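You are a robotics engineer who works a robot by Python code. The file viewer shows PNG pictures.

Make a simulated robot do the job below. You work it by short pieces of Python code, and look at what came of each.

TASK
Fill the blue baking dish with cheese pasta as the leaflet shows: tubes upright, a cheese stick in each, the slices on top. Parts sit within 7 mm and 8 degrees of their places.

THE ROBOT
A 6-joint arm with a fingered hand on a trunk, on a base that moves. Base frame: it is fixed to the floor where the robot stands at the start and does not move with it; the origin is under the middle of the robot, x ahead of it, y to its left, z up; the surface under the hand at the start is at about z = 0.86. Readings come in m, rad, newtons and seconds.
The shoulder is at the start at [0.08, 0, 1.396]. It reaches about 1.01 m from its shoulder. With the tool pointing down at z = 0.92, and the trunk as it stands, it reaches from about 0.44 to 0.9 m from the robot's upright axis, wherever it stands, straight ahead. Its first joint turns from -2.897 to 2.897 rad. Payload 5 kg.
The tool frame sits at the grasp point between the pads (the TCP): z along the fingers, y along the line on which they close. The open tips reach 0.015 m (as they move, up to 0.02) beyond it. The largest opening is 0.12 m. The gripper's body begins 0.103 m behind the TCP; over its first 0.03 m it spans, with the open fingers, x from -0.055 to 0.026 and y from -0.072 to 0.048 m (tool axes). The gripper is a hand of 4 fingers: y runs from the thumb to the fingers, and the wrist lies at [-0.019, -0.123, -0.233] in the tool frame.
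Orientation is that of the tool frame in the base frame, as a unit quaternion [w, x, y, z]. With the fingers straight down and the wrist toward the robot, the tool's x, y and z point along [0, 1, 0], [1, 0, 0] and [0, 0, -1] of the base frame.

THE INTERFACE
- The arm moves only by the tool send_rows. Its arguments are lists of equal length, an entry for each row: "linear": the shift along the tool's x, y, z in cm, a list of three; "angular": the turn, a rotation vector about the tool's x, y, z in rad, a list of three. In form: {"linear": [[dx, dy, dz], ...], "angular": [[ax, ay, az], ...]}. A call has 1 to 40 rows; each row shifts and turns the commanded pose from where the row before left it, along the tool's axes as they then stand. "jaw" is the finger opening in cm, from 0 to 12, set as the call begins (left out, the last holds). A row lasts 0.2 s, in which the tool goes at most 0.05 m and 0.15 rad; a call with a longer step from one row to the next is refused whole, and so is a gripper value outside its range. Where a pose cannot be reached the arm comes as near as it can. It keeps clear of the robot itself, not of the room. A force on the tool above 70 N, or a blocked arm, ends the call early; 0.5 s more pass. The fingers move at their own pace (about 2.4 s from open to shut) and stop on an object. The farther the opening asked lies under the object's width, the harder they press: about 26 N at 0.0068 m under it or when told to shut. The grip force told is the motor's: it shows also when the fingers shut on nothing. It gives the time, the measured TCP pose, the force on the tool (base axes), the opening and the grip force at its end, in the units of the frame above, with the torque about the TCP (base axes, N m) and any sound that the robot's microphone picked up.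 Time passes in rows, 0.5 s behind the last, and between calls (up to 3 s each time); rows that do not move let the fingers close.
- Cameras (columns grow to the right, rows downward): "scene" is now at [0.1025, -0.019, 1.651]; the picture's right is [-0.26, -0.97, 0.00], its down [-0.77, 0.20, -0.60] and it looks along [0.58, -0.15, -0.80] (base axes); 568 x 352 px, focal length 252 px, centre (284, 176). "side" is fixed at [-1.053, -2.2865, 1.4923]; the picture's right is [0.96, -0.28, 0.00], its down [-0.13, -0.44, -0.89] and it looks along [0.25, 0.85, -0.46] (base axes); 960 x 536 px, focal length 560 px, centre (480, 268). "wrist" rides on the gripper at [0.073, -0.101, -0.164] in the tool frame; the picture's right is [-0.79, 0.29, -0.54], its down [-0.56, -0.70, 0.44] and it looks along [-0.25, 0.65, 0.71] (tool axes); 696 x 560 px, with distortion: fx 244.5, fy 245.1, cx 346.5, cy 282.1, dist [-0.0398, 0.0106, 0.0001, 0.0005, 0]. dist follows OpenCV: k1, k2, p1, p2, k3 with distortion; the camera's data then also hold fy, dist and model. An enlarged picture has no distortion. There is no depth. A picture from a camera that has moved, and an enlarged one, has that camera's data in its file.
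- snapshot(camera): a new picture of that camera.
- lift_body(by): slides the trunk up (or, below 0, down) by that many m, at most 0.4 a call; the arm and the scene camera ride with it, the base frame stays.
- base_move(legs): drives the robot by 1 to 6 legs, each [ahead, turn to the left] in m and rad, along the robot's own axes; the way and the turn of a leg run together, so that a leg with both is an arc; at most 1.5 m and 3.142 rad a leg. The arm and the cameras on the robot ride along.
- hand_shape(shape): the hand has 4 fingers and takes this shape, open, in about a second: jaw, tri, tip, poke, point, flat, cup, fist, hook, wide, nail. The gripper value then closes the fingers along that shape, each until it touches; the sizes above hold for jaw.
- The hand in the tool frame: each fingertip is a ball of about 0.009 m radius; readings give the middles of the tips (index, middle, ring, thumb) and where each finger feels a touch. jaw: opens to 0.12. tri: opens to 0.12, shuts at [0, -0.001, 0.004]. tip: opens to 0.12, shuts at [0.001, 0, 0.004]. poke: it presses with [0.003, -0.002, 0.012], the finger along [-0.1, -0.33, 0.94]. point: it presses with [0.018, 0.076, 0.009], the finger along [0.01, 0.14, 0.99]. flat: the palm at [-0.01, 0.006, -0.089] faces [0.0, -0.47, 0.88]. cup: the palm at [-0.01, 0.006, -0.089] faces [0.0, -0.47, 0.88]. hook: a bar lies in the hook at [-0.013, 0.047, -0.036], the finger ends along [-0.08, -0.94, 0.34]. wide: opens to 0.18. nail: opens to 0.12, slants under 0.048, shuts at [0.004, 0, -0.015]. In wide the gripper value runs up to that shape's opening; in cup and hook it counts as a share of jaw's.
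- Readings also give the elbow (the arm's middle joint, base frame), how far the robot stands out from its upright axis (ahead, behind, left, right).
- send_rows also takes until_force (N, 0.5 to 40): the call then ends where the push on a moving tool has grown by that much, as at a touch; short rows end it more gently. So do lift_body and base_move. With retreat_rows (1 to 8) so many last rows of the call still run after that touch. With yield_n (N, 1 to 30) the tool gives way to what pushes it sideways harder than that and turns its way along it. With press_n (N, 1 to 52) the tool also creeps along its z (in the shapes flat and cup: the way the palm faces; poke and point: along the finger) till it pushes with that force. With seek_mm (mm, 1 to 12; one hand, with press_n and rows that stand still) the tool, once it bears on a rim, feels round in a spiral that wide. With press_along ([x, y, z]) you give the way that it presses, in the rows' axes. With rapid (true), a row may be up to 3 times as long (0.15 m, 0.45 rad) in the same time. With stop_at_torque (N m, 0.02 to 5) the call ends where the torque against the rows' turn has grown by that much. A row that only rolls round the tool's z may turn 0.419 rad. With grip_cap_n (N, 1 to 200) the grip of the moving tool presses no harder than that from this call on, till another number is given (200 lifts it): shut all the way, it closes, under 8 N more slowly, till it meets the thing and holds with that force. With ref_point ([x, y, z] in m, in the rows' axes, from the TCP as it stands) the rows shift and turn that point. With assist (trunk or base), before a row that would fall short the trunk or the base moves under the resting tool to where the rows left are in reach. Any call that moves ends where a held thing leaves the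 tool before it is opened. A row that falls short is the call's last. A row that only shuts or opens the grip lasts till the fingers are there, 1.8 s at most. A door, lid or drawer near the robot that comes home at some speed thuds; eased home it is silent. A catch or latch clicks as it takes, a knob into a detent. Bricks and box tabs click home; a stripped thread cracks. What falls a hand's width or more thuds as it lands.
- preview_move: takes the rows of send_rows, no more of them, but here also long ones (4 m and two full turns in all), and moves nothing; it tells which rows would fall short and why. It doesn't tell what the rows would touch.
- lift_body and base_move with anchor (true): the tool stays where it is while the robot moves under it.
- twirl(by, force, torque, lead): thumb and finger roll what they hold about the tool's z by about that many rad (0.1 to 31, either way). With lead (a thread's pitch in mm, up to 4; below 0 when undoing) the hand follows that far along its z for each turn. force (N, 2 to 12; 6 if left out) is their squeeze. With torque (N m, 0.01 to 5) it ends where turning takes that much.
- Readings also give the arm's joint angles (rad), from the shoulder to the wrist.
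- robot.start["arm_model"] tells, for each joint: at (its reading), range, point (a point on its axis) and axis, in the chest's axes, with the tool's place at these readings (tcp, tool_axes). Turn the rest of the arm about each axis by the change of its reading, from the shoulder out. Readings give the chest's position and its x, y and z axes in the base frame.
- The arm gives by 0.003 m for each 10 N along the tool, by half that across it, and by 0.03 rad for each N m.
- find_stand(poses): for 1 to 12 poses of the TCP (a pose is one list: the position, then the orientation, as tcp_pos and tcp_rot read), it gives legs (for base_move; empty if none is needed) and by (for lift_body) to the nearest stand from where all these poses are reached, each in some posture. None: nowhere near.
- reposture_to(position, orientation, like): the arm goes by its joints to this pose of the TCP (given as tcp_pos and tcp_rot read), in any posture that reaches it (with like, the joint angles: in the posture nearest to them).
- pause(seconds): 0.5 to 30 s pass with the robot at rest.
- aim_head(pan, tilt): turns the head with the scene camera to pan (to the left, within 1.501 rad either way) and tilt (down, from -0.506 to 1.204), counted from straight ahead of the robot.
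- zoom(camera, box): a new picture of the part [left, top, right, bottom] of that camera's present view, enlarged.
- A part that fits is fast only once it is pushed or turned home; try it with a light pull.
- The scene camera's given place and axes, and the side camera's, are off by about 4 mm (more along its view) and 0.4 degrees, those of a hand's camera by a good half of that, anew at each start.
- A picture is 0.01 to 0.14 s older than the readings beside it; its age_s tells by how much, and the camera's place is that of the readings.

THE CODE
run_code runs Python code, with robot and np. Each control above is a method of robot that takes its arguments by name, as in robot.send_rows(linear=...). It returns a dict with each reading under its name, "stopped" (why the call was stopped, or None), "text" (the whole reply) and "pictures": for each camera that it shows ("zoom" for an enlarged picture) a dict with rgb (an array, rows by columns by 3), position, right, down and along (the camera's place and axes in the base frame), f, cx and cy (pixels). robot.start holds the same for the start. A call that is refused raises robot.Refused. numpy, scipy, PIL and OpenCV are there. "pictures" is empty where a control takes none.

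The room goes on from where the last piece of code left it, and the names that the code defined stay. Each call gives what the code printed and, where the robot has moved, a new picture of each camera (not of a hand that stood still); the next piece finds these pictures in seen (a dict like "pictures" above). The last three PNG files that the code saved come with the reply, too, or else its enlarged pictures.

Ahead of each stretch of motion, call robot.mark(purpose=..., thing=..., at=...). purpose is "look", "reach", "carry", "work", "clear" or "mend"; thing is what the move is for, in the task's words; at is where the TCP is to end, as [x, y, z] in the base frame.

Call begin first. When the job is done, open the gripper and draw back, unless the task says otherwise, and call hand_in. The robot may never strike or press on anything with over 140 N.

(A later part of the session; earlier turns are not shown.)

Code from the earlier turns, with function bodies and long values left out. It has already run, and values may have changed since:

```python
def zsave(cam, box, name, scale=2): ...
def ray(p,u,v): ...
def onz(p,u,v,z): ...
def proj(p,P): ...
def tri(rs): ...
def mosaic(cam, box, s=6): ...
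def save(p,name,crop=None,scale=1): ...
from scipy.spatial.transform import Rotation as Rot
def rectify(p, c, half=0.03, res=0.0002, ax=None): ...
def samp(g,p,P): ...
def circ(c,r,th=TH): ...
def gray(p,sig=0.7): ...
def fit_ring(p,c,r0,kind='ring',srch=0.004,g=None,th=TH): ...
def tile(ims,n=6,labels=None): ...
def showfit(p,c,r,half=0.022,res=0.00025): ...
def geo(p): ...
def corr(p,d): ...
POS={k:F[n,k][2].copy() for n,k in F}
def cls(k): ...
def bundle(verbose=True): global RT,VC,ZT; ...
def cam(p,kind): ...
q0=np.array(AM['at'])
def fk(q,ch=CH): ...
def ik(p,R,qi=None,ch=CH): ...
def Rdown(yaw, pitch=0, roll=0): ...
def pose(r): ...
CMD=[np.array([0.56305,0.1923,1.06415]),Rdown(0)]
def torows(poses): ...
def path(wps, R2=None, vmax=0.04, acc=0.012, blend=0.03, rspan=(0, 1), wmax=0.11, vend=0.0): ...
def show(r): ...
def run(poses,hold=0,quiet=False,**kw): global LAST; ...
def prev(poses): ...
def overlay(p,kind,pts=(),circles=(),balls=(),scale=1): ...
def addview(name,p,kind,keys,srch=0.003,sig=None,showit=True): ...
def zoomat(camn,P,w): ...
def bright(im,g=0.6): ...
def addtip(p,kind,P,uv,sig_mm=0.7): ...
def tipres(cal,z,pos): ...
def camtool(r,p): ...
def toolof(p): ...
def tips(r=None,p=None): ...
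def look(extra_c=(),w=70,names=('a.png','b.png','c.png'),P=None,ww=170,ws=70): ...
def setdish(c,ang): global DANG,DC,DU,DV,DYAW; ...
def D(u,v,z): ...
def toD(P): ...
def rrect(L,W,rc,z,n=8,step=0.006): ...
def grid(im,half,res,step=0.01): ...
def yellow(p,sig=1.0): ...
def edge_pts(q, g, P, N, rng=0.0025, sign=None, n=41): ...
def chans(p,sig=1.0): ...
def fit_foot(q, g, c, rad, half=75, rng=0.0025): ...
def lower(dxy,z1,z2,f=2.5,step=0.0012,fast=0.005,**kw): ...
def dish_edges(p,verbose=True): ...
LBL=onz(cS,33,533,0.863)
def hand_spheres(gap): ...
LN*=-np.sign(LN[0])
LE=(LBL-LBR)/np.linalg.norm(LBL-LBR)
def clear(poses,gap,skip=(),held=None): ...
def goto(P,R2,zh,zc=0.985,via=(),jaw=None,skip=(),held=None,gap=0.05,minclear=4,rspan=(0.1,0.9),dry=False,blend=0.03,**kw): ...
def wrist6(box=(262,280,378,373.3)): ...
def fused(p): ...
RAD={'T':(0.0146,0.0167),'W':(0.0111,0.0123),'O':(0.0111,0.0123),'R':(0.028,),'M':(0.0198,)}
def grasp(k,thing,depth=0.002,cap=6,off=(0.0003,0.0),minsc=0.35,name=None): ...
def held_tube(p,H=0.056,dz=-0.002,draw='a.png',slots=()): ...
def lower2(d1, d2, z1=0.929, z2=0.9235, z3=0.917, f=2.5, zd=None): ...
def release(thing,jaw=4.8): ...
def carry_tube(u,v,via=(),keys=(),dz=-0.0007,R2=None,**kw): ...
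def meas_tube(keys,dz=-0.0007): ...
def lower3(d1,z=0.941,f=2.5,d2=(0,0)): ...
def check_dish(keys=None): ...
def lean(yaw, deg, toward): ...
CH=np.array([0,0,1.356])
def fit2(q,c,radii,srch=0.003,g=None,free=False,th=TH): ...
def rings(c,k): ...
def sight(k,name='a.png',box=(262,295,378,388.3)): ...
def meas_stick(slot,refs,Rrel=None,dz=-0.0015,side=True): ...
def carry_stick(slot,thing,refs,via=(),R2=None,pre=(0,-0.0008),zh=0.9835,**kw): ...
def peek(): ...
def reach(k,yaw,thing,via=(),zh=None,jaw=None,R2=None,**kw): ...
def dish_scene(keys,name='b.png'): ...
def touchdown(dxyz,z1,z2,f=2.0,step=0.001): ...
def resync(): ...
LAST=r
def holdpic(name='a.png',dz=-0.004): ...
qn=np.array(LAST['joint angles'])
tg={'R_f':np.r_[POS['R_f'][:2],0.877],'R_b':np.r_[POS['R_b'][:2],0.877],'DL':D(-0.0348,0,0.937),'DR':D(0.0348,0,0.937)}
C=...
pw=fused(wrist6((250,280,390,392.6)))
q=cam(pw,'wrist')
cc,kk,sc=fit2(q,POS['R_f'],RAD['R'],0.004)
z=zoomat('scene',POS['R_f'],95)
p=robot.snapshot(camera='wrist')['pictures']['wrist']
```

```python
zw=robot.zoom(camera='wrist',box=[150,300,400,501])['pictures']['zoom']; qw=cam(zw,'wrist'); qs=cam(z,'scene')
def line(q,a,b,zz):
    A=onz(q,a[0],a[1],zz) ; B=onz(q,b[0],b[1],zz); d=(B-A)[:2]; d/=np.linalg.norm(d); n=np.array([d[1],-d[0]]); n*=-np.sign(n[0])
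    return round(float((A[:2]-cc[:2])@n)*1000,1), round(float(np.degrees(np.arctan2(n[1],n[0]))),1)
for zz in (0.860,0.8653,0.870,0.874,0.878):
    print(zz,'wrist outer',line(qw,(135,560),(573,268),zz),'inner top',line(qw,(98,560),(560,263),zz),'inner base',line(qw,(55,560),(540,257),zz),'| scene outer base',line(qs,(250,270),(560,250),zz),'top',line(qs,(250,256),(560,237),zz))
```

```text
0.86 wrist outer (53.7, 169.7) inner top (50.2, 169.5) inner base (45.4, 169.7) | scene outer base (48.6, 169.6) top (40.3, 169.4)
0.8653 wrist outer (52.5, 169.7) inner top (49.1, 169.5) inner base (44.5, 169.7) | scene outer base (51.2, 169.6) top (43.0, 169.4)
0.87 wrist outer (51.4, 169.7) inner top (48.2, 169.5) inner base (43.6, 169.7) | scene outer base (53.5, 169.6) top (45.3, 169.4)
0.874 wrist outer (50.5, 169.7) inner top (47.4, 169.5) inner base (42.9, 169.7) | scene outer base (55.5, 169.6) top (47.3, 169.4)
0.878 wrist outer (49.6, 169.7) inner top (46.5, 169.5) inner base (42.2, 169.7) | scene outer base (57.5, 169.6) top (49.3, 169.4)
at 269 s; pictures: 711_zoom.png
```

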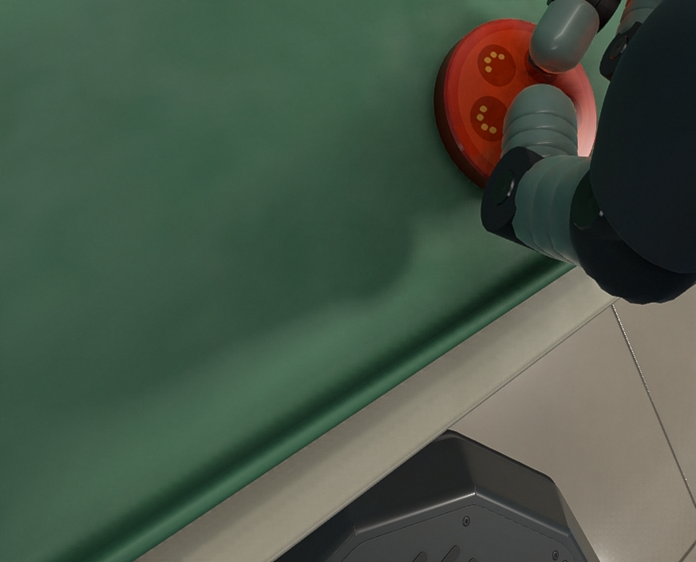

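```python
PHI=-57
cases={'R_f lo':(np.r_[POS['R_f'][:2],0.877],Rdown(-50,0,PHI)),'R_f hi':(np.r_[POS['R_f'][:2],0.91],Rdown(-50,0,PHI)),
'R_b':(np.r_[POS['R_b'][:2],0.877],Rdown(0,0,PHI)),'R_b-10':(np.r_[POS['R_b'][:2],0.877],Rdown(-10,0,PHI)),
'DL':(D(-0.0348,0,0.936),Rdown(-40,0,PHI)),'DR':(D(0.0348,0,0.936),Rdown(-45,0,PHI)),'DLhi':(D(-0.0348,0,0.97),Rdown(-40,0,PHI)),
'M_l':(np.r_[POS['M_l'][:2],0.86],Rdown(-10)),'M_r':(np.r_[POS['M_r'][:2],0.86],Rdown(-10)),'M_r0':(np.r_[POS['M_r'][:2],0.86],Rdown(10)),'DLm':(D(-0.0348,0,0.96),Rdown(-45)),'DRm':(D(0.0348,0,0.96),Rdown(-45))}
for ch in (1.356,1.396,1.43,1.46):
    print('chest',ch)
    for k,(P,R) in cases.items():
        q,e=ik(P,R,qn,np.array([0,0,ch])); print('   ',k,q.round(2),round(e*1000,1))
print(LBL,LN,LE)
```

```text
chest 1.356
    R_f lo [-0.31  0.37  0.    1.39 -1.16 -2.01  0.39] 12.6
    R_f hi [-0.32  0.36  0.    1.49 -1.21 -2.01  0.29] 21.3
    R_b [-0.19  0.53  0.    1.15 -1.01 -1.14  0.01] 0.0
    R_b-10 [-0.21  0.65  0.    0.93 -1.09 -1.26  0.2 ] 0.0
    DL [ 0.45  0.47  0.    1.42 -0.97 -1.3  -0.14] 0.0
    DR [ 0.56  0.46  0.    1.43 -0.96 -1.29 -0.16] 0.0
    DLhi [ 0.45  0.49  0.    1.49 -0.95 -1.35 -0.22] 0.0
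    M_l [-0.36  0.19  0.    1.88 -0.31 -1.5   0.46] 0.0
    M_r [ 0.43  0.72  0.    1.02  0.17 -1.11 -0.28] 0.0
    M_r0 [ 0.48  0.81  0.    0.85  0.42 -1.15 -0.73] 0.0
    DLm [ 0.81  0.53  0.    1.66  0.01 -1.55 -0.02] 0.0
    DRm [ 0.94  0.55  0.    1.64  0.09 -1.55 -0.12] 0.0
chest 1.396
    R_f lo [-0.31  0.39  0.    1.25 -1.11 -2.01  0.51] 0.0
    R_f hi [-0.31  0.37  0.    1.37 -1.15 -2.01  0.41] 10.5
    R_b [-0.19  0.54  0.    1.02 -1.07 -1.07  0.13] 0.0
    R_b-10 [-0.21  0.68  0.    0.76 -1.14 -1.2   0.34] 0.0
    DL [ 0.45  0.45  0.    1.33 -1.   -1.24 -0.05] 0.0
    DR [ 0.56  0.45  0.    1.33 -0.99 -1.23 -0.06] 0.0
    DLhi [ 0.45  0.47  0.    1.41 -0.97 -1.29 -0.13] 0.0
    M_l [-0.36  0.16  0.    1.8  -0.32 -1.39  0.5 ] 0.0
    M_r [ 0.43  0.72  0.    0.9   0.18 -1.   -0.31] 0.0
    M_r0 [ 0.48  0.83  0.    0.69  0.44 -1.03 -0.79] 0.0
    DLm [ 0.81  0.49  0.    1.61  0.01 -1.45 -0.02] 0.0
    DRm [ 0.94  0.5   0.    1.59  0.09 -1.45 -0.13] 0.0
chest 1.43
    R_f lo [-0.31  0.4   0.    1.13 -1.07 -1.96  0.61] 0.0
    R_f hi [-0.31  0.39  0.    1.24 -1.1  -2.    0.51] 0.0
    R_b [-0.19  0.56  0.    0.87 -1.13 -1.02  0.26] 0.0
    R_b-10 [-0.21  0.74  0.    0.54 -1.2  -1.13  0.5 ] 0.0
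    DL [ 0.45  0.45  0.    1.23 -1.03 -1.19  0.04] 0.0
    DR [ 0.56  0.44  0.    1.24 -1.02 -1.17  0.03] 0.0
    DLhi [ 0.45  0.45  0.    1.33 -1.   -1.24 -0.05] 0.0
    M_l [-0.36  0.14  0.    1.72 -0.32 -1.3   0.53] 0.0
    M_r [ 0.43  0.73  0.    0.77  0.2  -0.89 -0.33] 0.0
    M_r0 [ 0.48  0.88  0.    0.49  0.49 -0.89 -0.88] 0.0
    DLm [ 0.81  0.46  0.    1.55  0.01 -1.37 -0.02] 0.0
    DRm [ 0.94  0.47  0.    1.53  0.09 -1.37 -0.14] 0.0
chest 1.46
    R_f lo [-0.31  0.42  0.    1.01 -1.03 -1.91  0.71] 0.0
    R_f hi [-0.31  0.4   0.    1.14 -1.07 -1.96  0.6 ] 0.0
    R_b [-0.19  0.6   0.    0.71 -1.2  -0.97  0.39] 0.0
    R_b-10 [-0.2   0.86  0.    0.21 -1.31 -1.05  0.73] 4.3
    DL [ 0.45  0.45  0.    1.14 -1.06 -1.15  0.13] 0.0
    DR [ 0.56  0.45  0.    1.15 -1.06 -1.13  0.11] 0.0
    DLhi [ 0.45  0.45  0.    1.24 -1.02 -1.2   0.03] 0.0
    M_l [-0.36  0.13  0.    1.64 -0.33 -1.22  0.56] 0.0
    M_r [ 0.43  0.77  0.    0.61  0.22 -0.76 -0.37] 0.0
    M_r0 [ 0.48  0.97  0.    0.21  0.59 -0.71 -1.01] 5.1
    DLm [ 0.81  0.44  0.    1.5   0.01 -1.29 -0.02] 0.0
    DRm [ 0.94  0.45  0.    1.48  0.09 -1.29 -0.15] 0.0
[ 0.67865183 -0.33059561  0.863     ] [-0.8585569   0.14358194  0.49220349] [0.16494567 0.98630265 0.        ]
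at 269 s; pictures: none, as the robot has not moved
```

```python
CH2=np.array([0,0,1.436])
CMD[0]=np.array([0.5272,-0.0519,0.8792]); CMD[1]=Rdown(-59)
Ra,Rb=Rdown(-59),Rdown(-49,-0.0,PHI); rv=Rot.from_matrix(Ra.T@Rb).as_rotvec(); qq=qn
for u in np.linspace(0,1,6):
    qq,e=ik(np.r_[POS['R_f'][:2],0.959-0.062*u],Ra@Rot.from_rotvec(rv*u).as_matrix(),qq,CH2); print(round(u,1),qq.round(2),round(e*1000,1))
print(LAST['tcp_pos'],LAST['tcp_rot'])
robot.mark(purpose='mend',thing='tomato slice',at=[0.526,-0.052,0.959])
r=robot.lift_body(by=0.08); print(r['text'])
r=robot.hand_shape(shape='tip'); print(r['text']); LAST=r
CH=np.array([0,0,r['chest position'][2]])
```

```text
0.0 [-0.12  0.07  0.    2.1  -0.6  -1.82  0.89] 0.0
0.2 [-0.17  0.14  0.    1.97 -0.72 -1.89  0.8 ] 0.0
0.4 [-0.22  0.2   0.    1.81 -0.83 -1.93  0.71] 0.0
0.6 [-0.26  0.26  0.    1.63 -0.93 -1.96  0.64] 0.0
0.8 [-0.29  0.32  0.    1.43 -1.01 -1.97  0.59] 0.0
1.0 [-0.31  0.39  0.    1.2  -1.09 -1.97  0.56] 0.0
[0.5258, -0.0527, 0.8789] [-0.002, 0.964, 0.267, 0.0]
t: 270.9
tcp_pos: [0.5274, -0.0526, 0.9588]
tcp_rot: [-0.002, 0.964, 0.267, 0.0]
ft_force: [0.0, 0.9, 0.2]
wrist_torque: [-0.05, -0.01, -0.03]
finger_gap: 0.0001
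grip_force: 2.3
shape: nail
fingertips: [[0.006, 0.0047, -0.015], [-0.0108, -0.0045, -0.061], [-0.0327, -0.0074, -0.0706], [0.0033, -0.0092, -0.0167]]
joint angles: [-0.113, 0.07, 0.0, 2.101, -0.599, -1.822, 0.89]
elbow: [0.1457, 0.0068, 1.0323]
trunk travel left (down, up): [-0.715, 0.125]
robot x, y, heading: [-0.0011, -0.0024, 0.001]
stands out: [0.575, 0.296, 0.338, 0.338]
chest position: [-0.0002, -0.0002, 1.4358]
chest axes: [[1.0, 0.0, -0.0002], [0.0, 1.0, 0.0], [0.0002, 0.0, 1.0]]
head pan, tilt: [-0.258, 0.925]
t: 271.8
tcp_pos: [0.5261, -0.0535, 0.96]
tcp_rot: [-0.002, 0.964, 0.267, 0.0]
ft_force: [-0.1, 0.1, -0.2]
wrist_torque: [0.0, 0.0, 0.01]
finger_gap: 0.1067
grip_force: 0.1
shape: tip
fingertips: [[-0.0003, 0.0648, 0.0036], [-0.0109, -0.0053, -0.0554], [-0.0337, -0.0095, -0.0659], [0.0003, -0.0669, 0.0031]]
joint angles: [-0.113, 0.072, 0.0, 2.101, -0.599, -1.822, 0.888]
elbow: [0.1457, 0.0068, 1.0323]
trunk travel left (down, up): [-0.715, 0.125]
robot x, y, heading: [-0.0011, -0.0024, 0.001]
stands out: [0.576, 0.296, 0.338, 0.338]
chest position: [-0.0004, -0.0002, 1.4358]
chest axes: [[1.0, 0.0, 0.0], [0.0, 1.0, 0.0], [0.0, 0.0, 1.0]]
head pan, tilt: [-0.258, 0.925]
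at 272 s; pictures: scene, wrist, side
```

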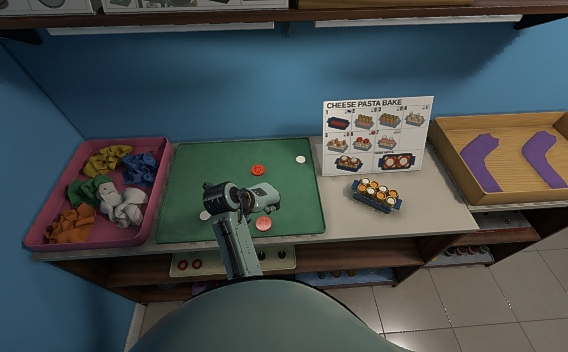

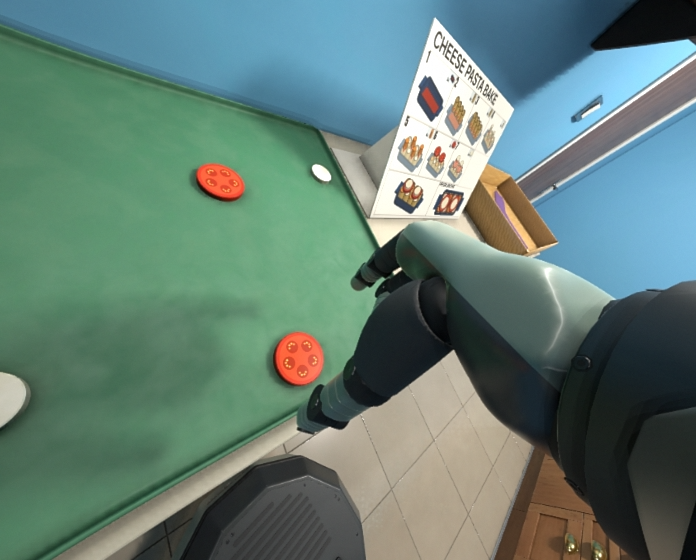

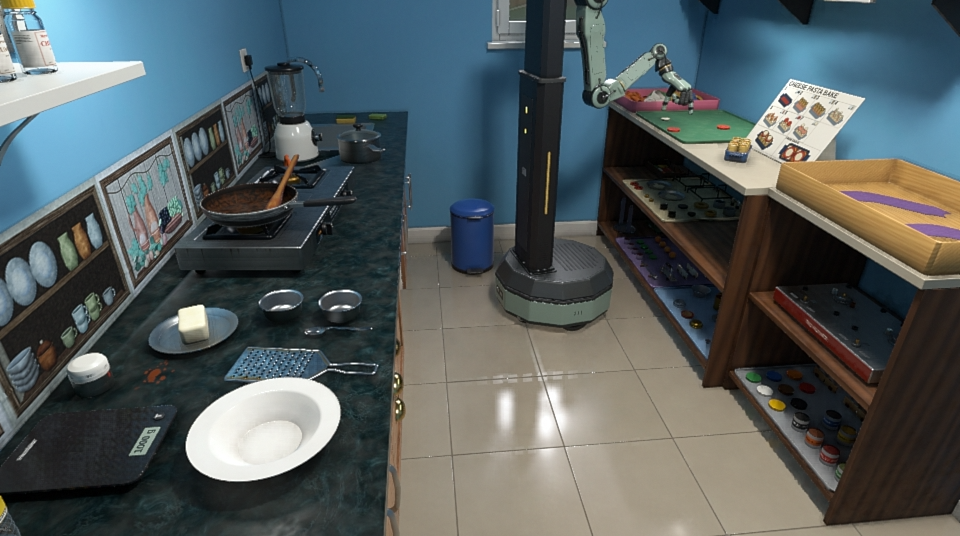

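```python
pw=robot.snapshot(camera='wrist')['pictures']['wrist']; t,R=toolof(pw); print(t, np.degrees(Rot.from_matrix(R@Rdown(-59).T).as_rotvec()))
CMD[0]=np.array([0.5266,-0.0529,0.9592]); CMD[1]=pose(LAST)[1]
cc,sc,t,R=sight('R_f','a.png',box=(240,310,360,406.6)); POS['R_f'][:2]=cc[:2]
TIPC=np.array([0.0003,-0.001,0.0037])
def Rroll(yaw,tilt=0.0,phi=PHI): return Rdown(yaw,tilt,0)@Rot.from_rotvec([0,np.radians(phi),0]).as_matrix()
Rg=Rroll(-49,-0.6); print((Rg@np.array([0,1,0])).round(3),(Rg@np.array([1,0,0])).round(3))
Pg=np.r_[cc[:2],0.8753]-Rg@TIPC; print(Pg)
Ph=Pg+[0,0,0.022]
ps=path([Ph],Rg,vmax=0.012,acc=0.004,rspan=(0,0.97),wmax=0.12); print(len(ps))
lin,angl=torows(ps); print(robot.preview_move(linear=lin,angular=angl)['text'])
S=np.array([s for s in hand_spheres(0.062)]); 
for P,Rr in ((Ph,Rg),(Pg,Rg)):
    C=P+S[:,:3]@Rr.T; print(np.sort(C[:,2]-S[:,3]-0.8653)[:20].round(3), (C[-1,2]-S[-1,3]-0.8653))
```

```text
[ 0.5259195  -0.05236551  0.96018883] [ 0.25251855  0.02527879 -0.23636207]
R_f seen off by [-0.5 -0.9  0. ] score 1.0 in tool [-0.1 -1.6 85. ]
[ 0.656 -0.755  0.01 ] [ 0.417  0.351 -0.839]
[ 0.52808962 -0.05005649  0.87757711]
12
every row is in reach
fingertips at the last pose, as now bent (base frame): [[0.571, -0.103, 0.9], [0.557, -0.02, 0.94], [0.55, -0.018, 0.964], [0.481, 0.002, 0.899]]
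[0.014 0.016 0.017 0.019 0.019 0.022 0.024 0.025 0.029 0.03  0.032 0.033
 0.033 0.034 0.035 0.035 0.036 0.037 0.037 0.04 ] 0.04008313755207826
[-0.008 -0.006 -0.005 -0.003 -0.003 -0.     0.002  0.003  0.007  0.008
  0.01   0.011  0.011  0.012  0.013  0.013  0.014  0.015  0.015  0.018] 0.018083137552078243
at 275 s; pictures: scene, wrist, side, a.png
```

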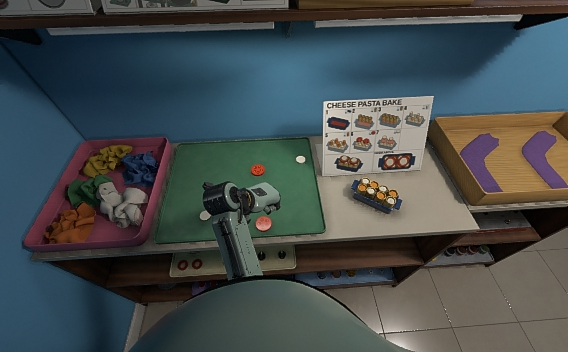

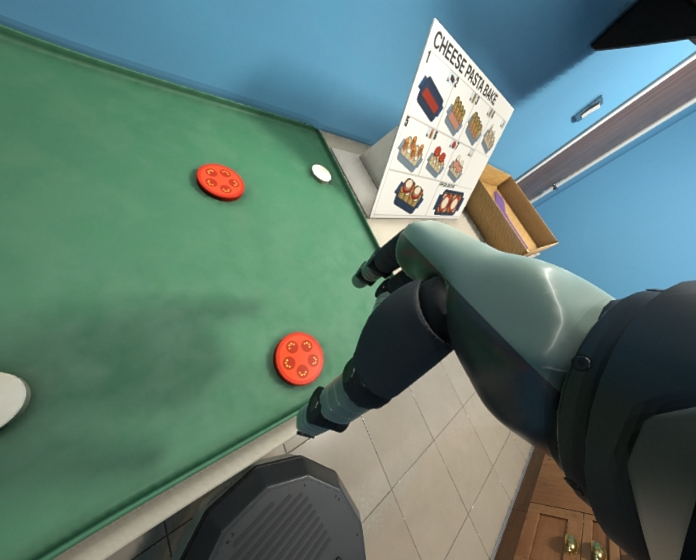

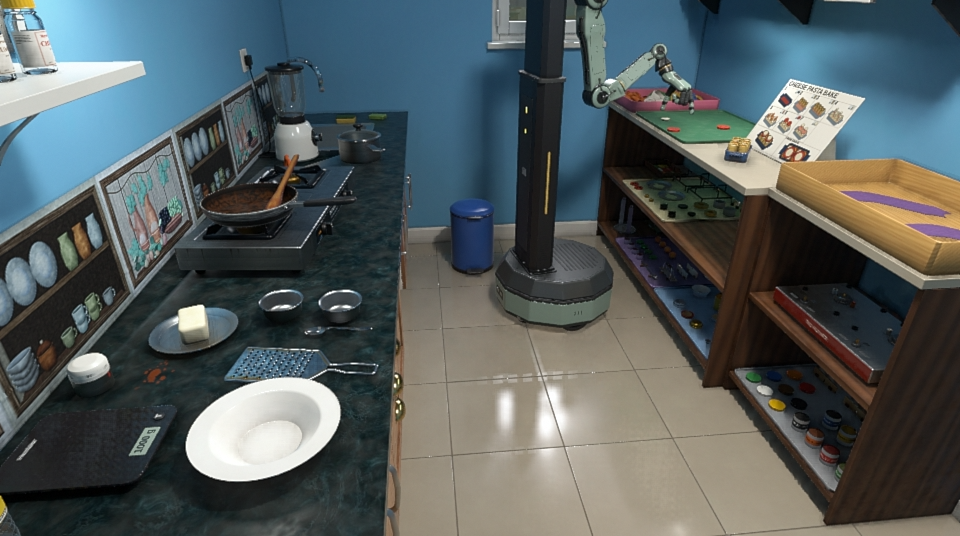

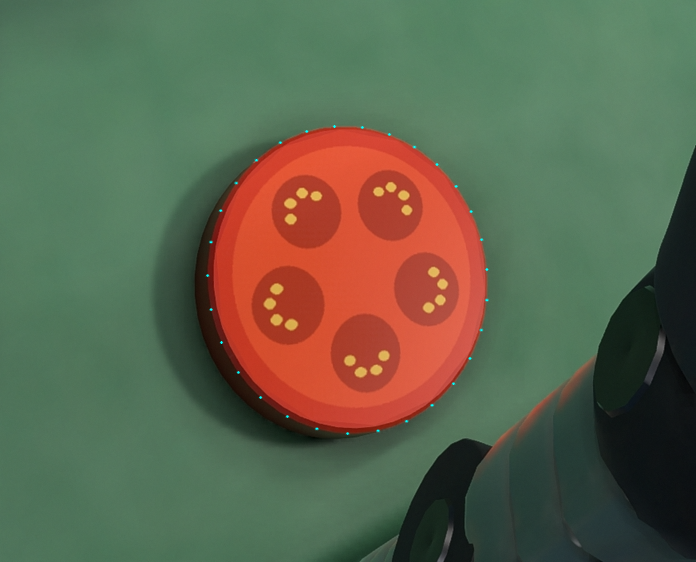

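```python
robot.mark(purpose='reach',thing='tomato slice',at=Pg.tolist())
r=run(ps,hold=1,jaw=6.2)
print(r['joint angles'])
pw=robot.snapshot(camera='wrist')['pictures']['wrist']; t,R=toolof(pw); print(t,pw['position'],tips().round(4))
z=zoomat('side',(t+pw['position'])/2,110); save(bright(overlay(z,'side',pts=[pw['position'],np.r_[pw['position'][:2],0.8653]])),'b.png')
p=fused(wrist6((250,280,390,392.6))); save(overlay(p,'wrist',circles=rings(POS['R_f'],'R')),'a.png')
z=zoomat('scene',(t+pw['position'])/2,140); save(bright(z['rgb']),'c.png')
```

```text
t 277.3 stop None tcp [ 0.5279 -0.0492  0.9008] err mm [-0.2  0.9  1.2] deg [-0.2  -0.   -0.21] F [0.0, 0.6, 1.3] gap 0.0616 grip 0.1 chest 1.4358
    fingertips: [[-0.0004, 0.039, 0.005], [-0.0109, -0.0053, -0.0554], [-0.0327, -0.0079, -0.0653], [0.0007, -0.0418, 0.003]]
    joints allow a turn about the tool's z of: [0.175, -1.222]
[-0.316, 0.394, 0.0, 1.194, -1.096, -1.97, 0.562]
[ 0.52818048 -0.05097385  0.90136429] [0.5962 0.1416 0.9285] [[ 0.5504 -0.0834  0.8995]
 [ 0.5549 -0.0201  0.9407]
 [ 0.5503 -0.0203  0.9644]
 [ 0.4992 -0.0208  0.8986]]
at 277 s; pictures: scene, wrist, side, b.png, a.png, c.png
```

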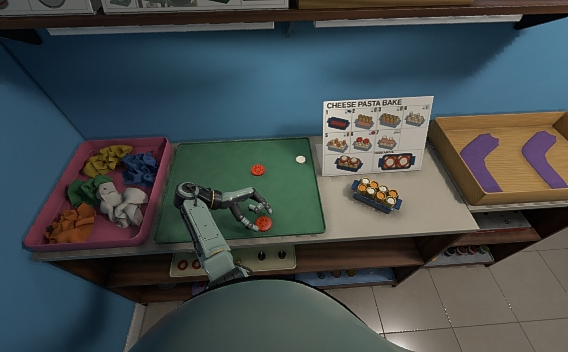

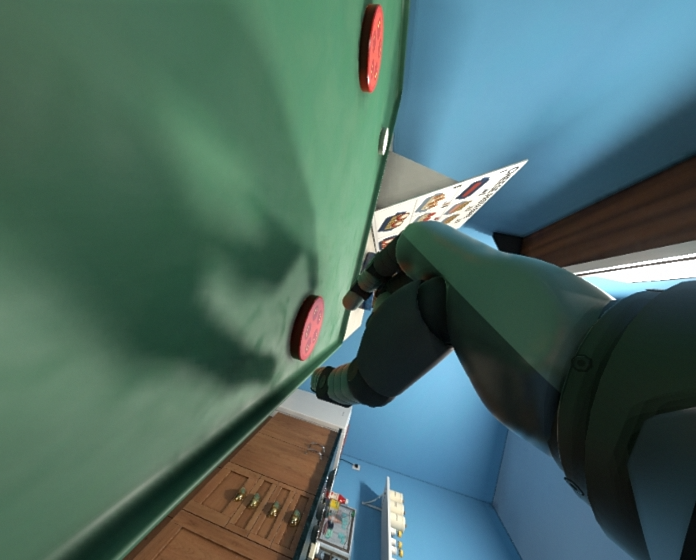

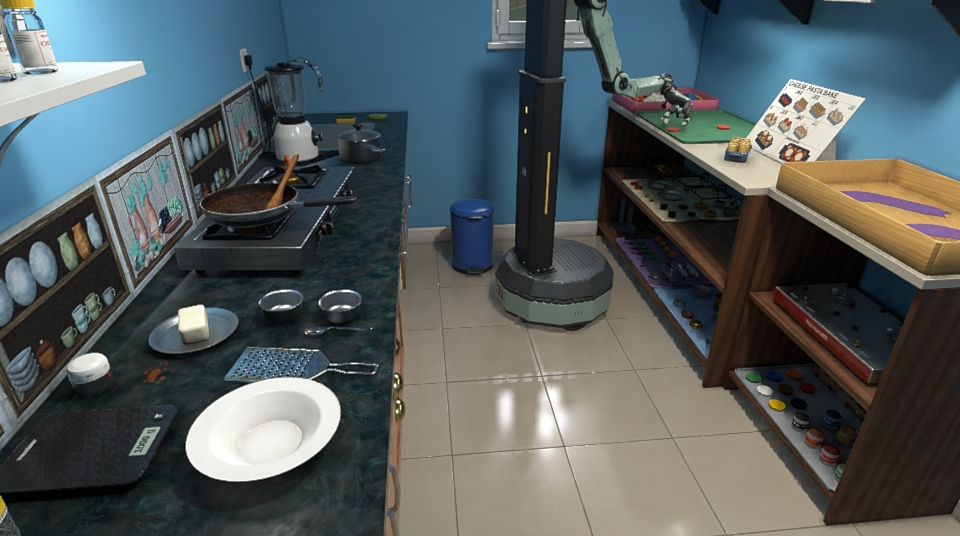

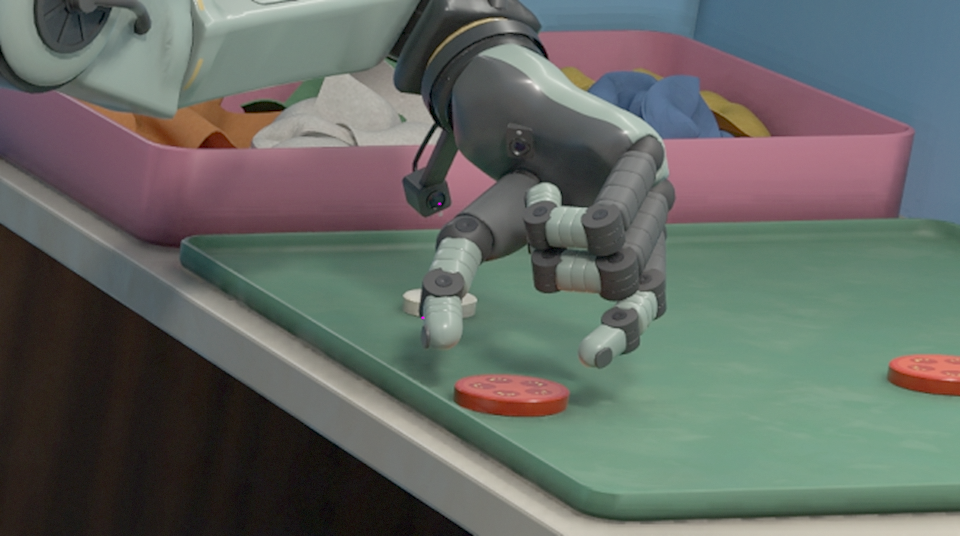

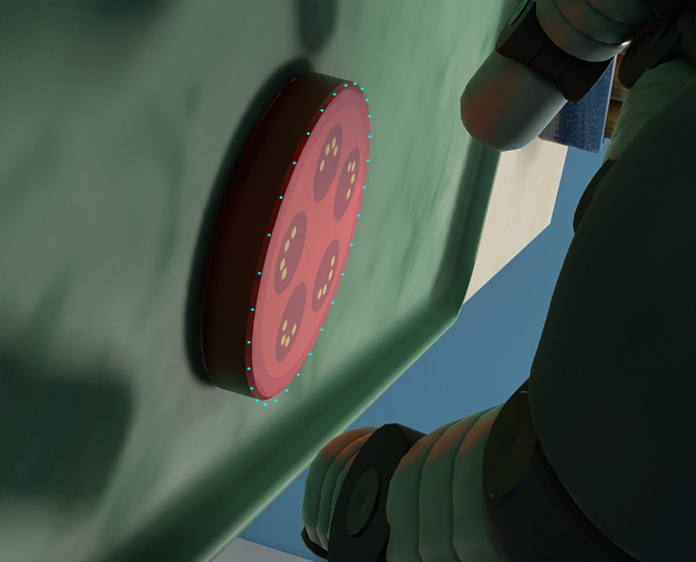

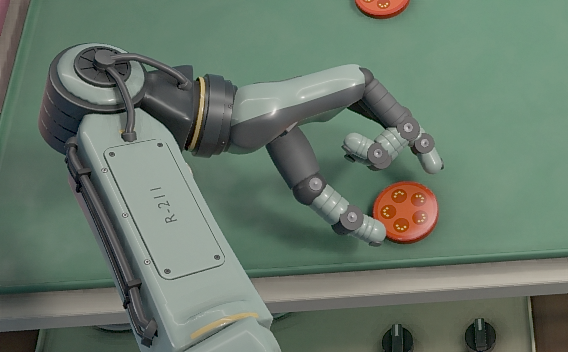

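```python
PHI=-60
Rg=Rroll(-49,0,PHI)
Pg=np.r_[POS['R_f'][:2]+[0.0006,-0.0002],0.8753]-Rg@TIPC
ps=path([Pg+[0,0,0.002]],Rg,vmax=0.008,acc=0.004); 
lin,angl=torows(ps); tx=robot.preview_move(linear=lin,angular=angl)['text']; print(tx)
assert tx.startswith('every row')
r=run(ps,hold=1)
def wview(name='a.png',box=(280,280,390,368.5)):
    p=fused(wrist6(box)); t,R=toolof(p); tp=t+np.array(LAST['fingertips'])[[0,3]]@R.T
    save(bright(p['rgb']),name); print('tcp',t.round(4),'tips',tp.round(4).tolist()); return p
p=wview('a.png',(270,280,400,384.6))
z=zoomat('scene',POS['R_f'],60); save(z['rgb'],'c.png')
holdpic('b.png',0.004)
```

```text
every row is in reach
fingertips at the last pose, as now bent (base frame): [[0.552, -0.082, 0.878], [0.558, -0.018, 0.918], [0.554, -0.018, 0.941], [0.5, -0.021, 0.879]]
t 278.6 stop None tcp [ 0.5304 -0.0503  0.8802] err mm [ 1.6 -0.1  0.8] deg [ 0.06 -0.23 -0.31] F [0.0, 0.2, 0.5] gap 0.0616 grip 0.1 chest 1.4358
    fingertips: [[-0.0004, 0.039, 0.005], [-0.0109, -0.0053, -0.0554], [-0.0327, -0.0079, -0.0653], [0.0007, -0.0418, 0.003]]
    joints allow a turn about the tool's z of: [0.175, -1.571]
tcp [ 0.5293 -0.0501  0.8803] tips [[0.5513, -0.0826, 0.8782], [0.5003, -0.0199, 0.8781]]
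at 279 s; pictures: scene, wrist, side, a.png, c.png, b.png
```

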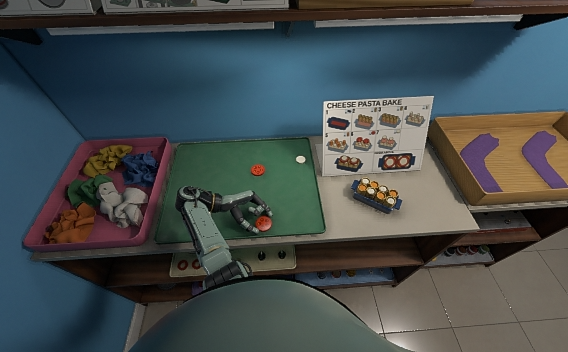

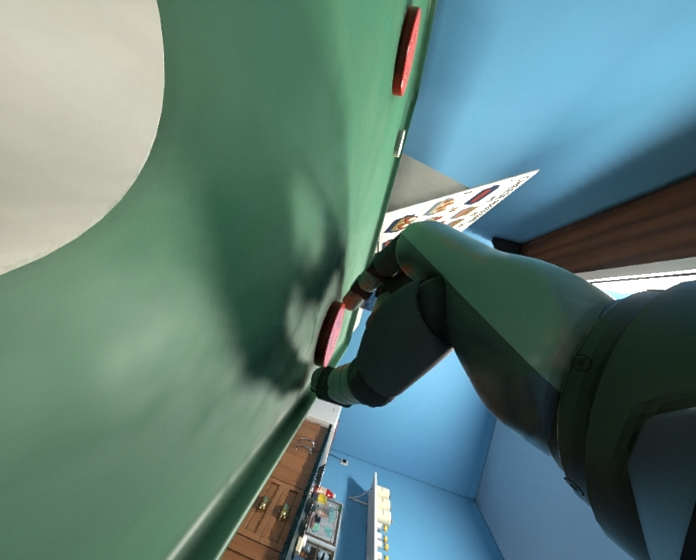

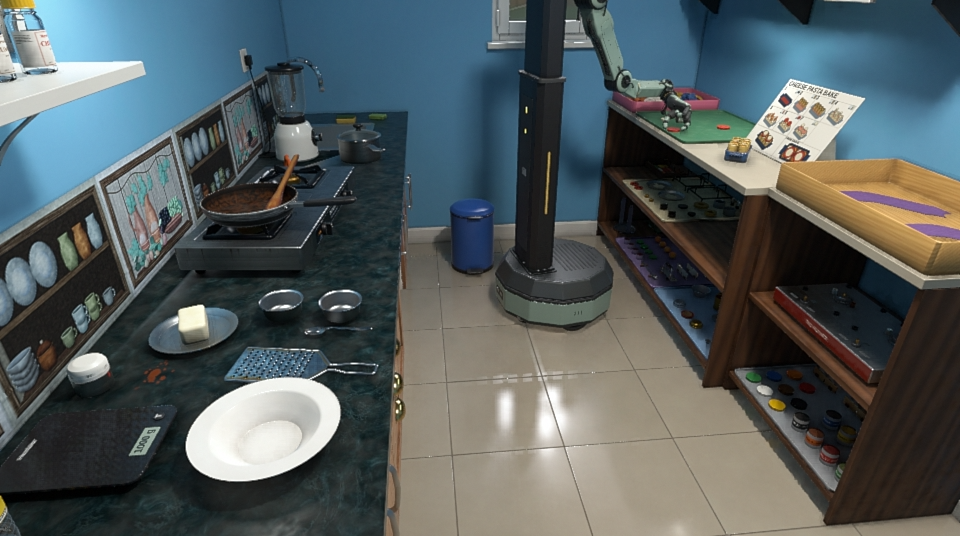

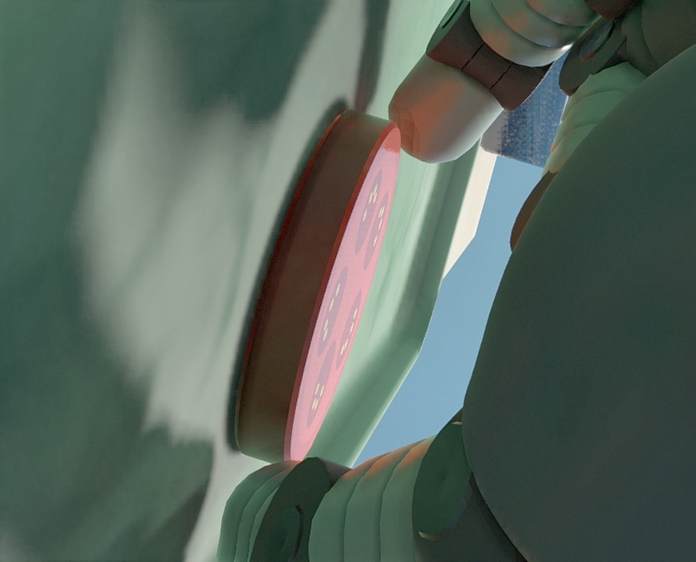

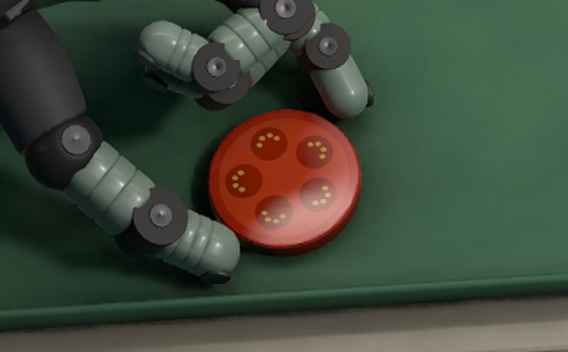

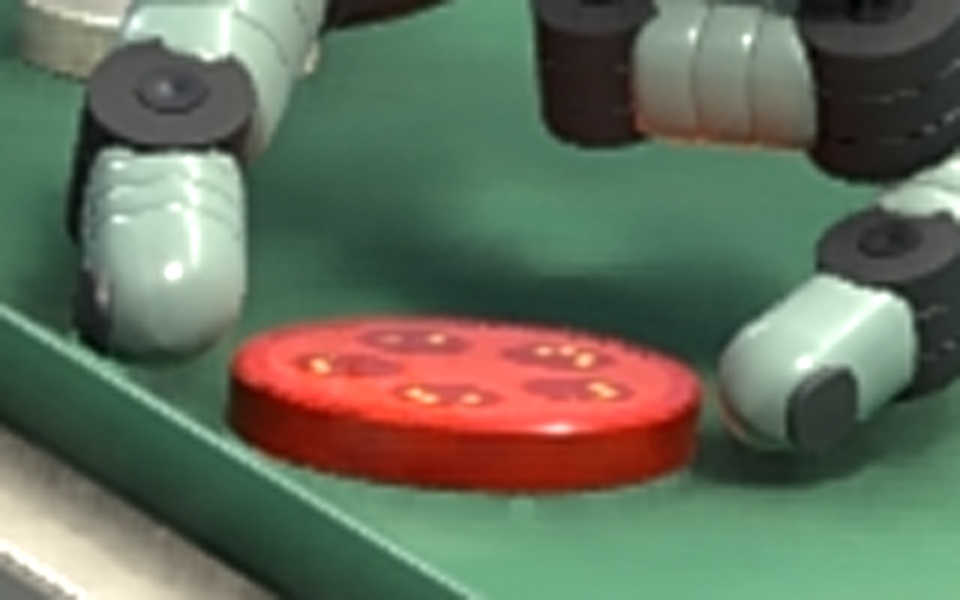

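```python
dn=(CMD[1].T@np.array([0,0,-1.])).tolist()
r=run([],hold=4,press_n=3,press_along=dn)
print(tips().round(4)[[0,3]])
holdpic('b.png',0.004)
p=wview('a.png',(270,280,400,384.6))
```

```text
t 279.6 stop None tcp [ 0.5289 -0.0502  0.8772] err mm [ 0.1 -0.  -2.2] deg [-0.03 -0.26 -0.25] F [0.1, 0.0, -0.5] gap 0.0616 grip 0.0 chest 1.4358
    mean force: [-0.27, 0.03, -0.14]
    fingertips: [[-0.0004, 0.039, 0.005], [-0.0109, -0.0053, -0.0554], [-0.0327, -0.0079, -0.0653], [0.0007, -0.0418, 0.003]]
    joints allow a turn about the tool's z of: [0.175, -1.571]
[[ 0.5525 -0.0828  0.8769]
 [ 0.5014 -0.0201  0.8767]]
tcp [ 0.5294 -0.0502  0.8785] tips [[0.5514, -0.0827, 0.8765], [0.5003, -0.0201, 0.8762]]
at 280 s; pictures: scene, wrist, side, b.png, a.png
```

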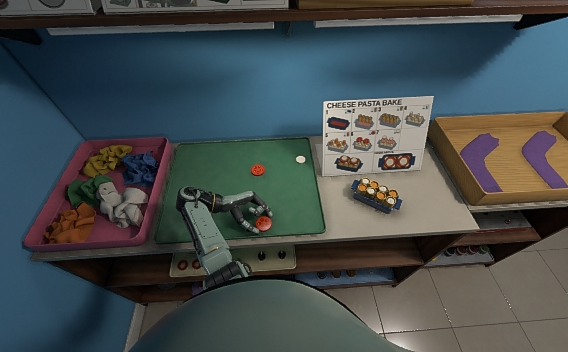

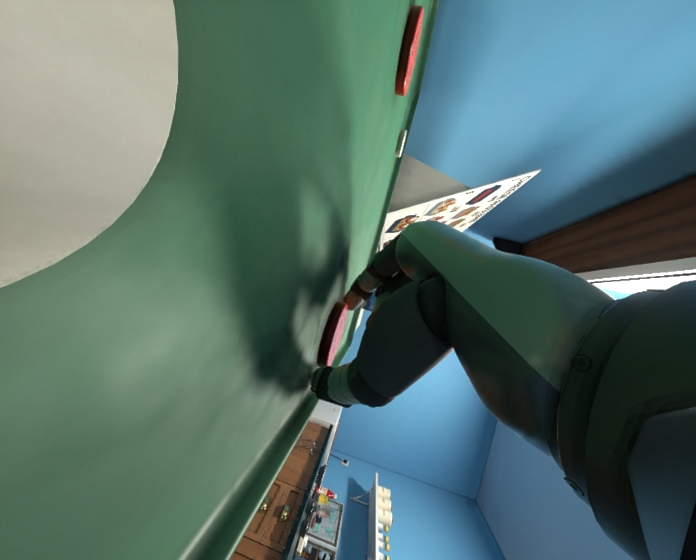

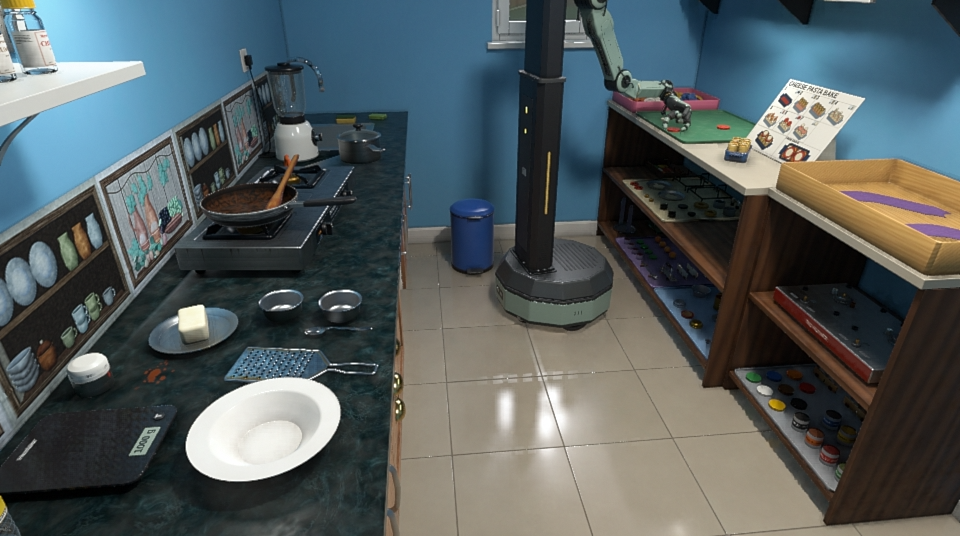

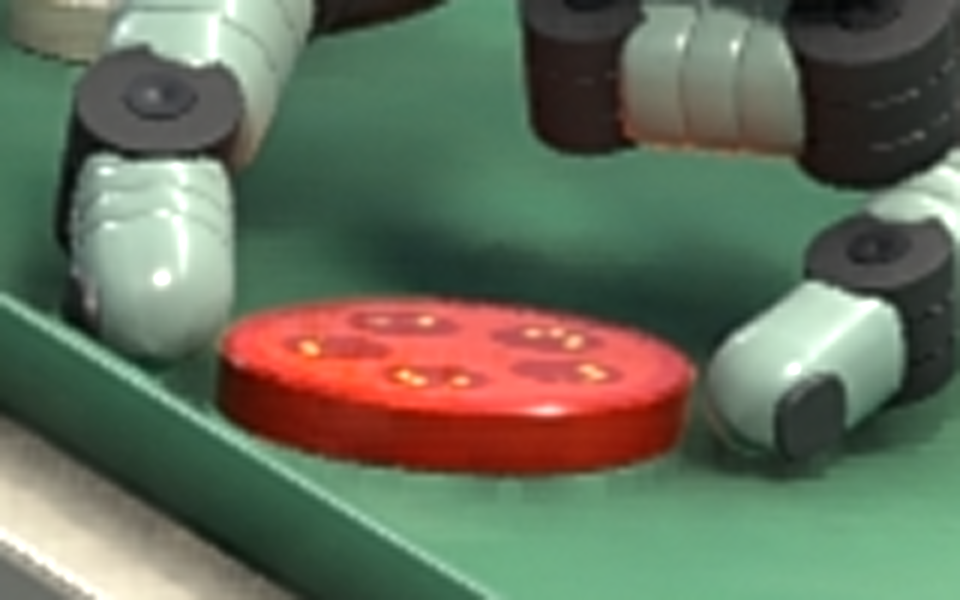

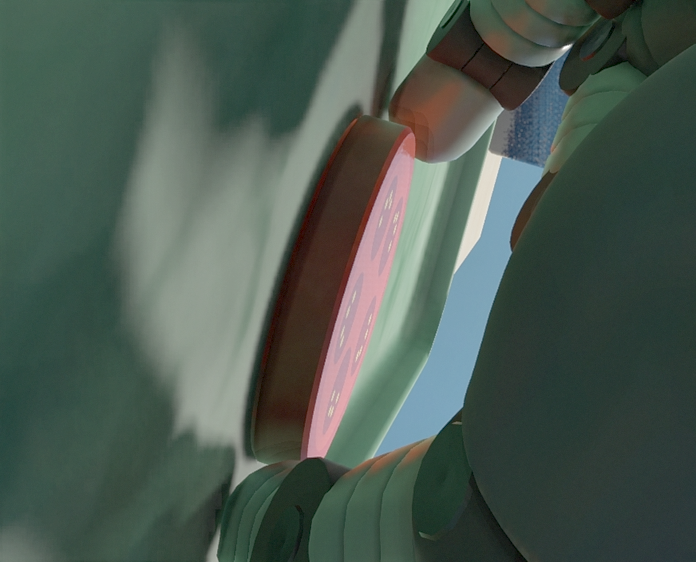

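```python
r=run([],hold=6,press_n=4,press_along=dn)
print(tips().round(4)[[0,3]], r['wrist_torque'])
holdpic('b.png',0.004)
p=wview('a.png',(270,280,400,384.6))
```

```text
t 281.3 stop None tcp [ 0.5288 -0.0495  0.8757] err mm [ 0.   0.7 -3.7] deg [ 0.16 -0.19 -0.36] F [-0.1, 0.6, 3.3] gap 0.0622 grip 0.0 chest 1.4358
    mean force: [0.0, 0.3, 2.81]
    fingertips: [[0.0001, 0.0401, 0.0051], [-0.0109, -0.0053, -0.0554], [-0.0327, -0.0079, -0.0653], [-0.0015, -0.0415, 0.0039]]
    touch: [[0.0043, 0.0429, 0.0128], -, -, [0.0043, -0.0453, 0.0144]]
    joints allow a turn about the tool's z of: [0.175, -1.571]
[[ 0.5528 -0.0829  0.8726]
 [ 0.4998 -0.0209  0.8745]] [0.02, 0.04, 0.0]
tcp [ 0.5292 -0.0498  0.8768] tips [[0.5521, -0.083, 0.8742], [0.499, -0.021, 0.876]]
at 281 s; pictures: scene, wrist, side, b.png, a.png
```

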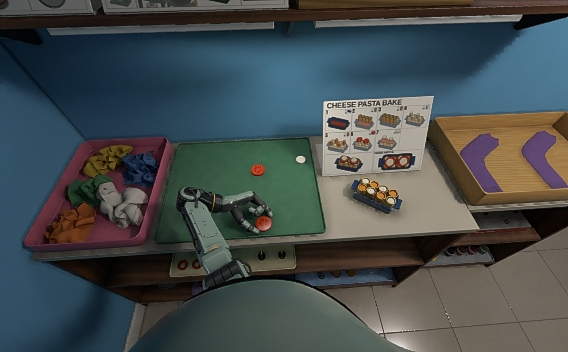

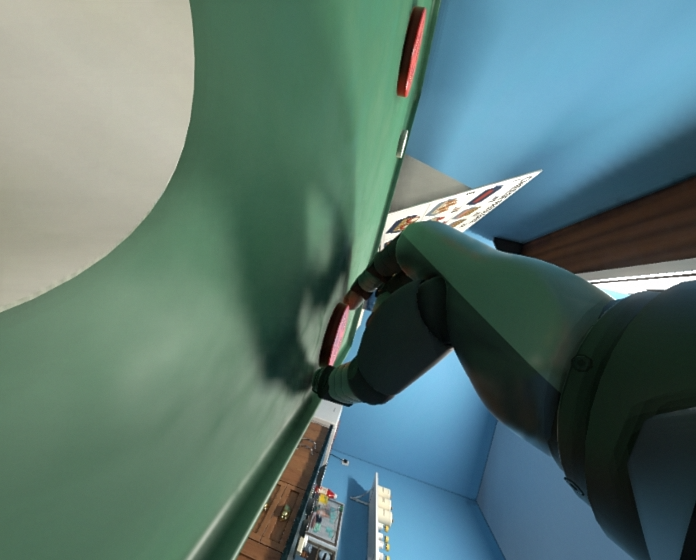

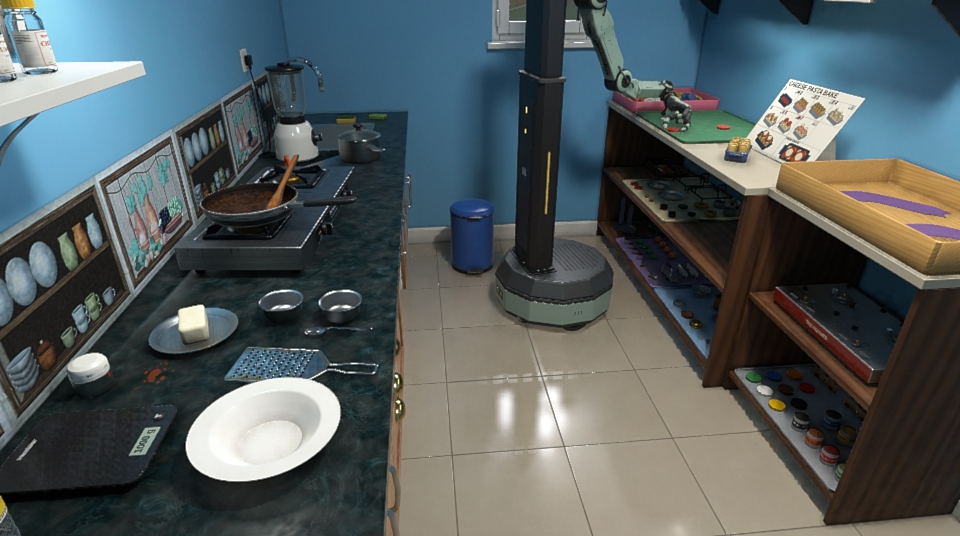

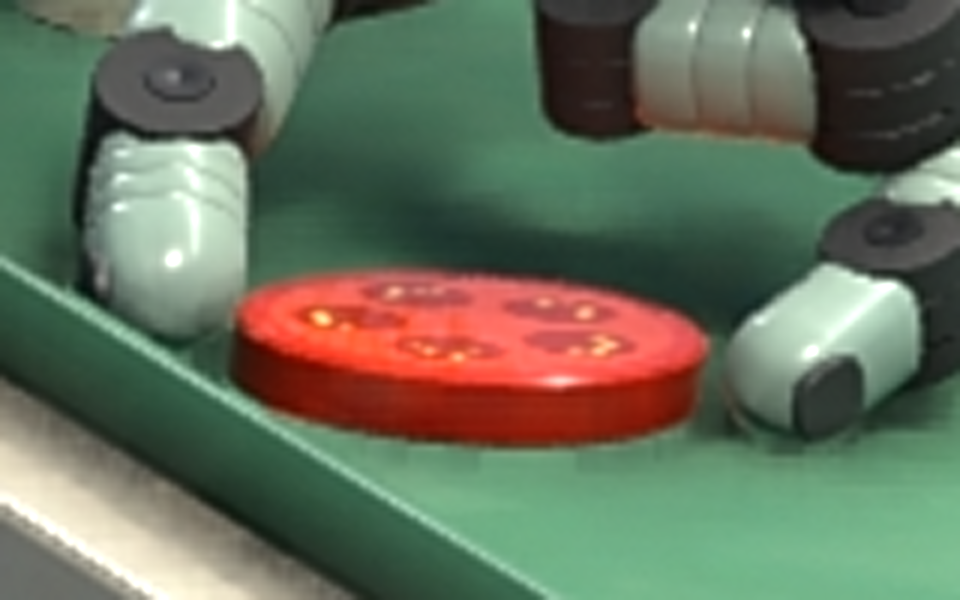

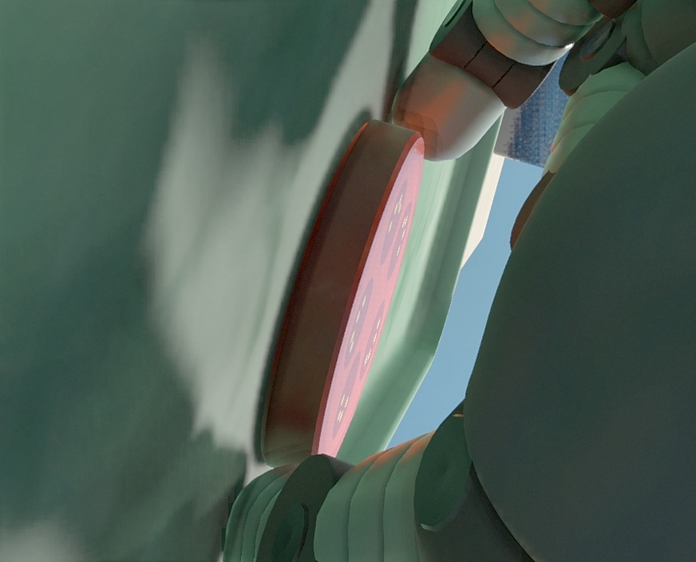

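```python
def angles(r=None):
    r=r or LAST; R=CMD[1]; out=[]
    for i in (0,3):
        if r.get('touch') and r['touch'][i] is not None:
            d=R@(np.array(r['touch'][i])-np.array(r['fingertips'][i])); out.append((round(float(np.degrees(np.arctan2(-d[2],np.linalg.norm(d[:2]))))),round(float(np.linalg.norm(d))*1000,1)))
        else: out.append(None)
    return out
r=run([],hold=6,press_n=3,press_along=dn,jaw=0,grip_cap_n=3)
print(tips().round(4)[[0,3]], r['wrist_torque'],angles())
holdpic('b.png',0.004)
p=wview('a.png',(270,280,400,384.6))
z=zoomat('scene',POS['R_f'],60); save(z['rgb'],'c.png')
```

```text
t 282.7 stop None tcp [ 0.5294 -0.0502  0.8748] err mm [ 0.6 -0.  -4.6] deg [ 0.12 -0.21 -0.22] F [0.0, -0.5, 3.3] gap 0.0543 grip 2.9 chest 1.4358
    mean force: [0.16, -0.04, 2.87]
    fingertips: [[-0.0005, 0.0351, 0.0041], [-0.012, -0.0044, -0.062], [-0.0329, -0.0083, -0.0711], [-0.0007, -0.0377, 0.0026]]
    touch: [[0.002, 0.0328, 0.0071], -, -, [0.0011, -0.035, 0.0088]]
    joints allow a turn about the tool's z of: [0.175, -1.571]
[[ 0.5491 -0.0793  0.8752]
 [ 0.5025 -0.0233  0.8759]] [-0.04, 0.09, -0.03] [(54, 4.5), (42, 7.0)]
tcp [ 0.5291 -0.0502  0.877 ] tips [[0.5491, -0.0793, 0.8755], [0.5025, -0.0233, 0.8762]]
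at 283 s; pictures: scene, wrist, side, b.png, a.png, c.png
```

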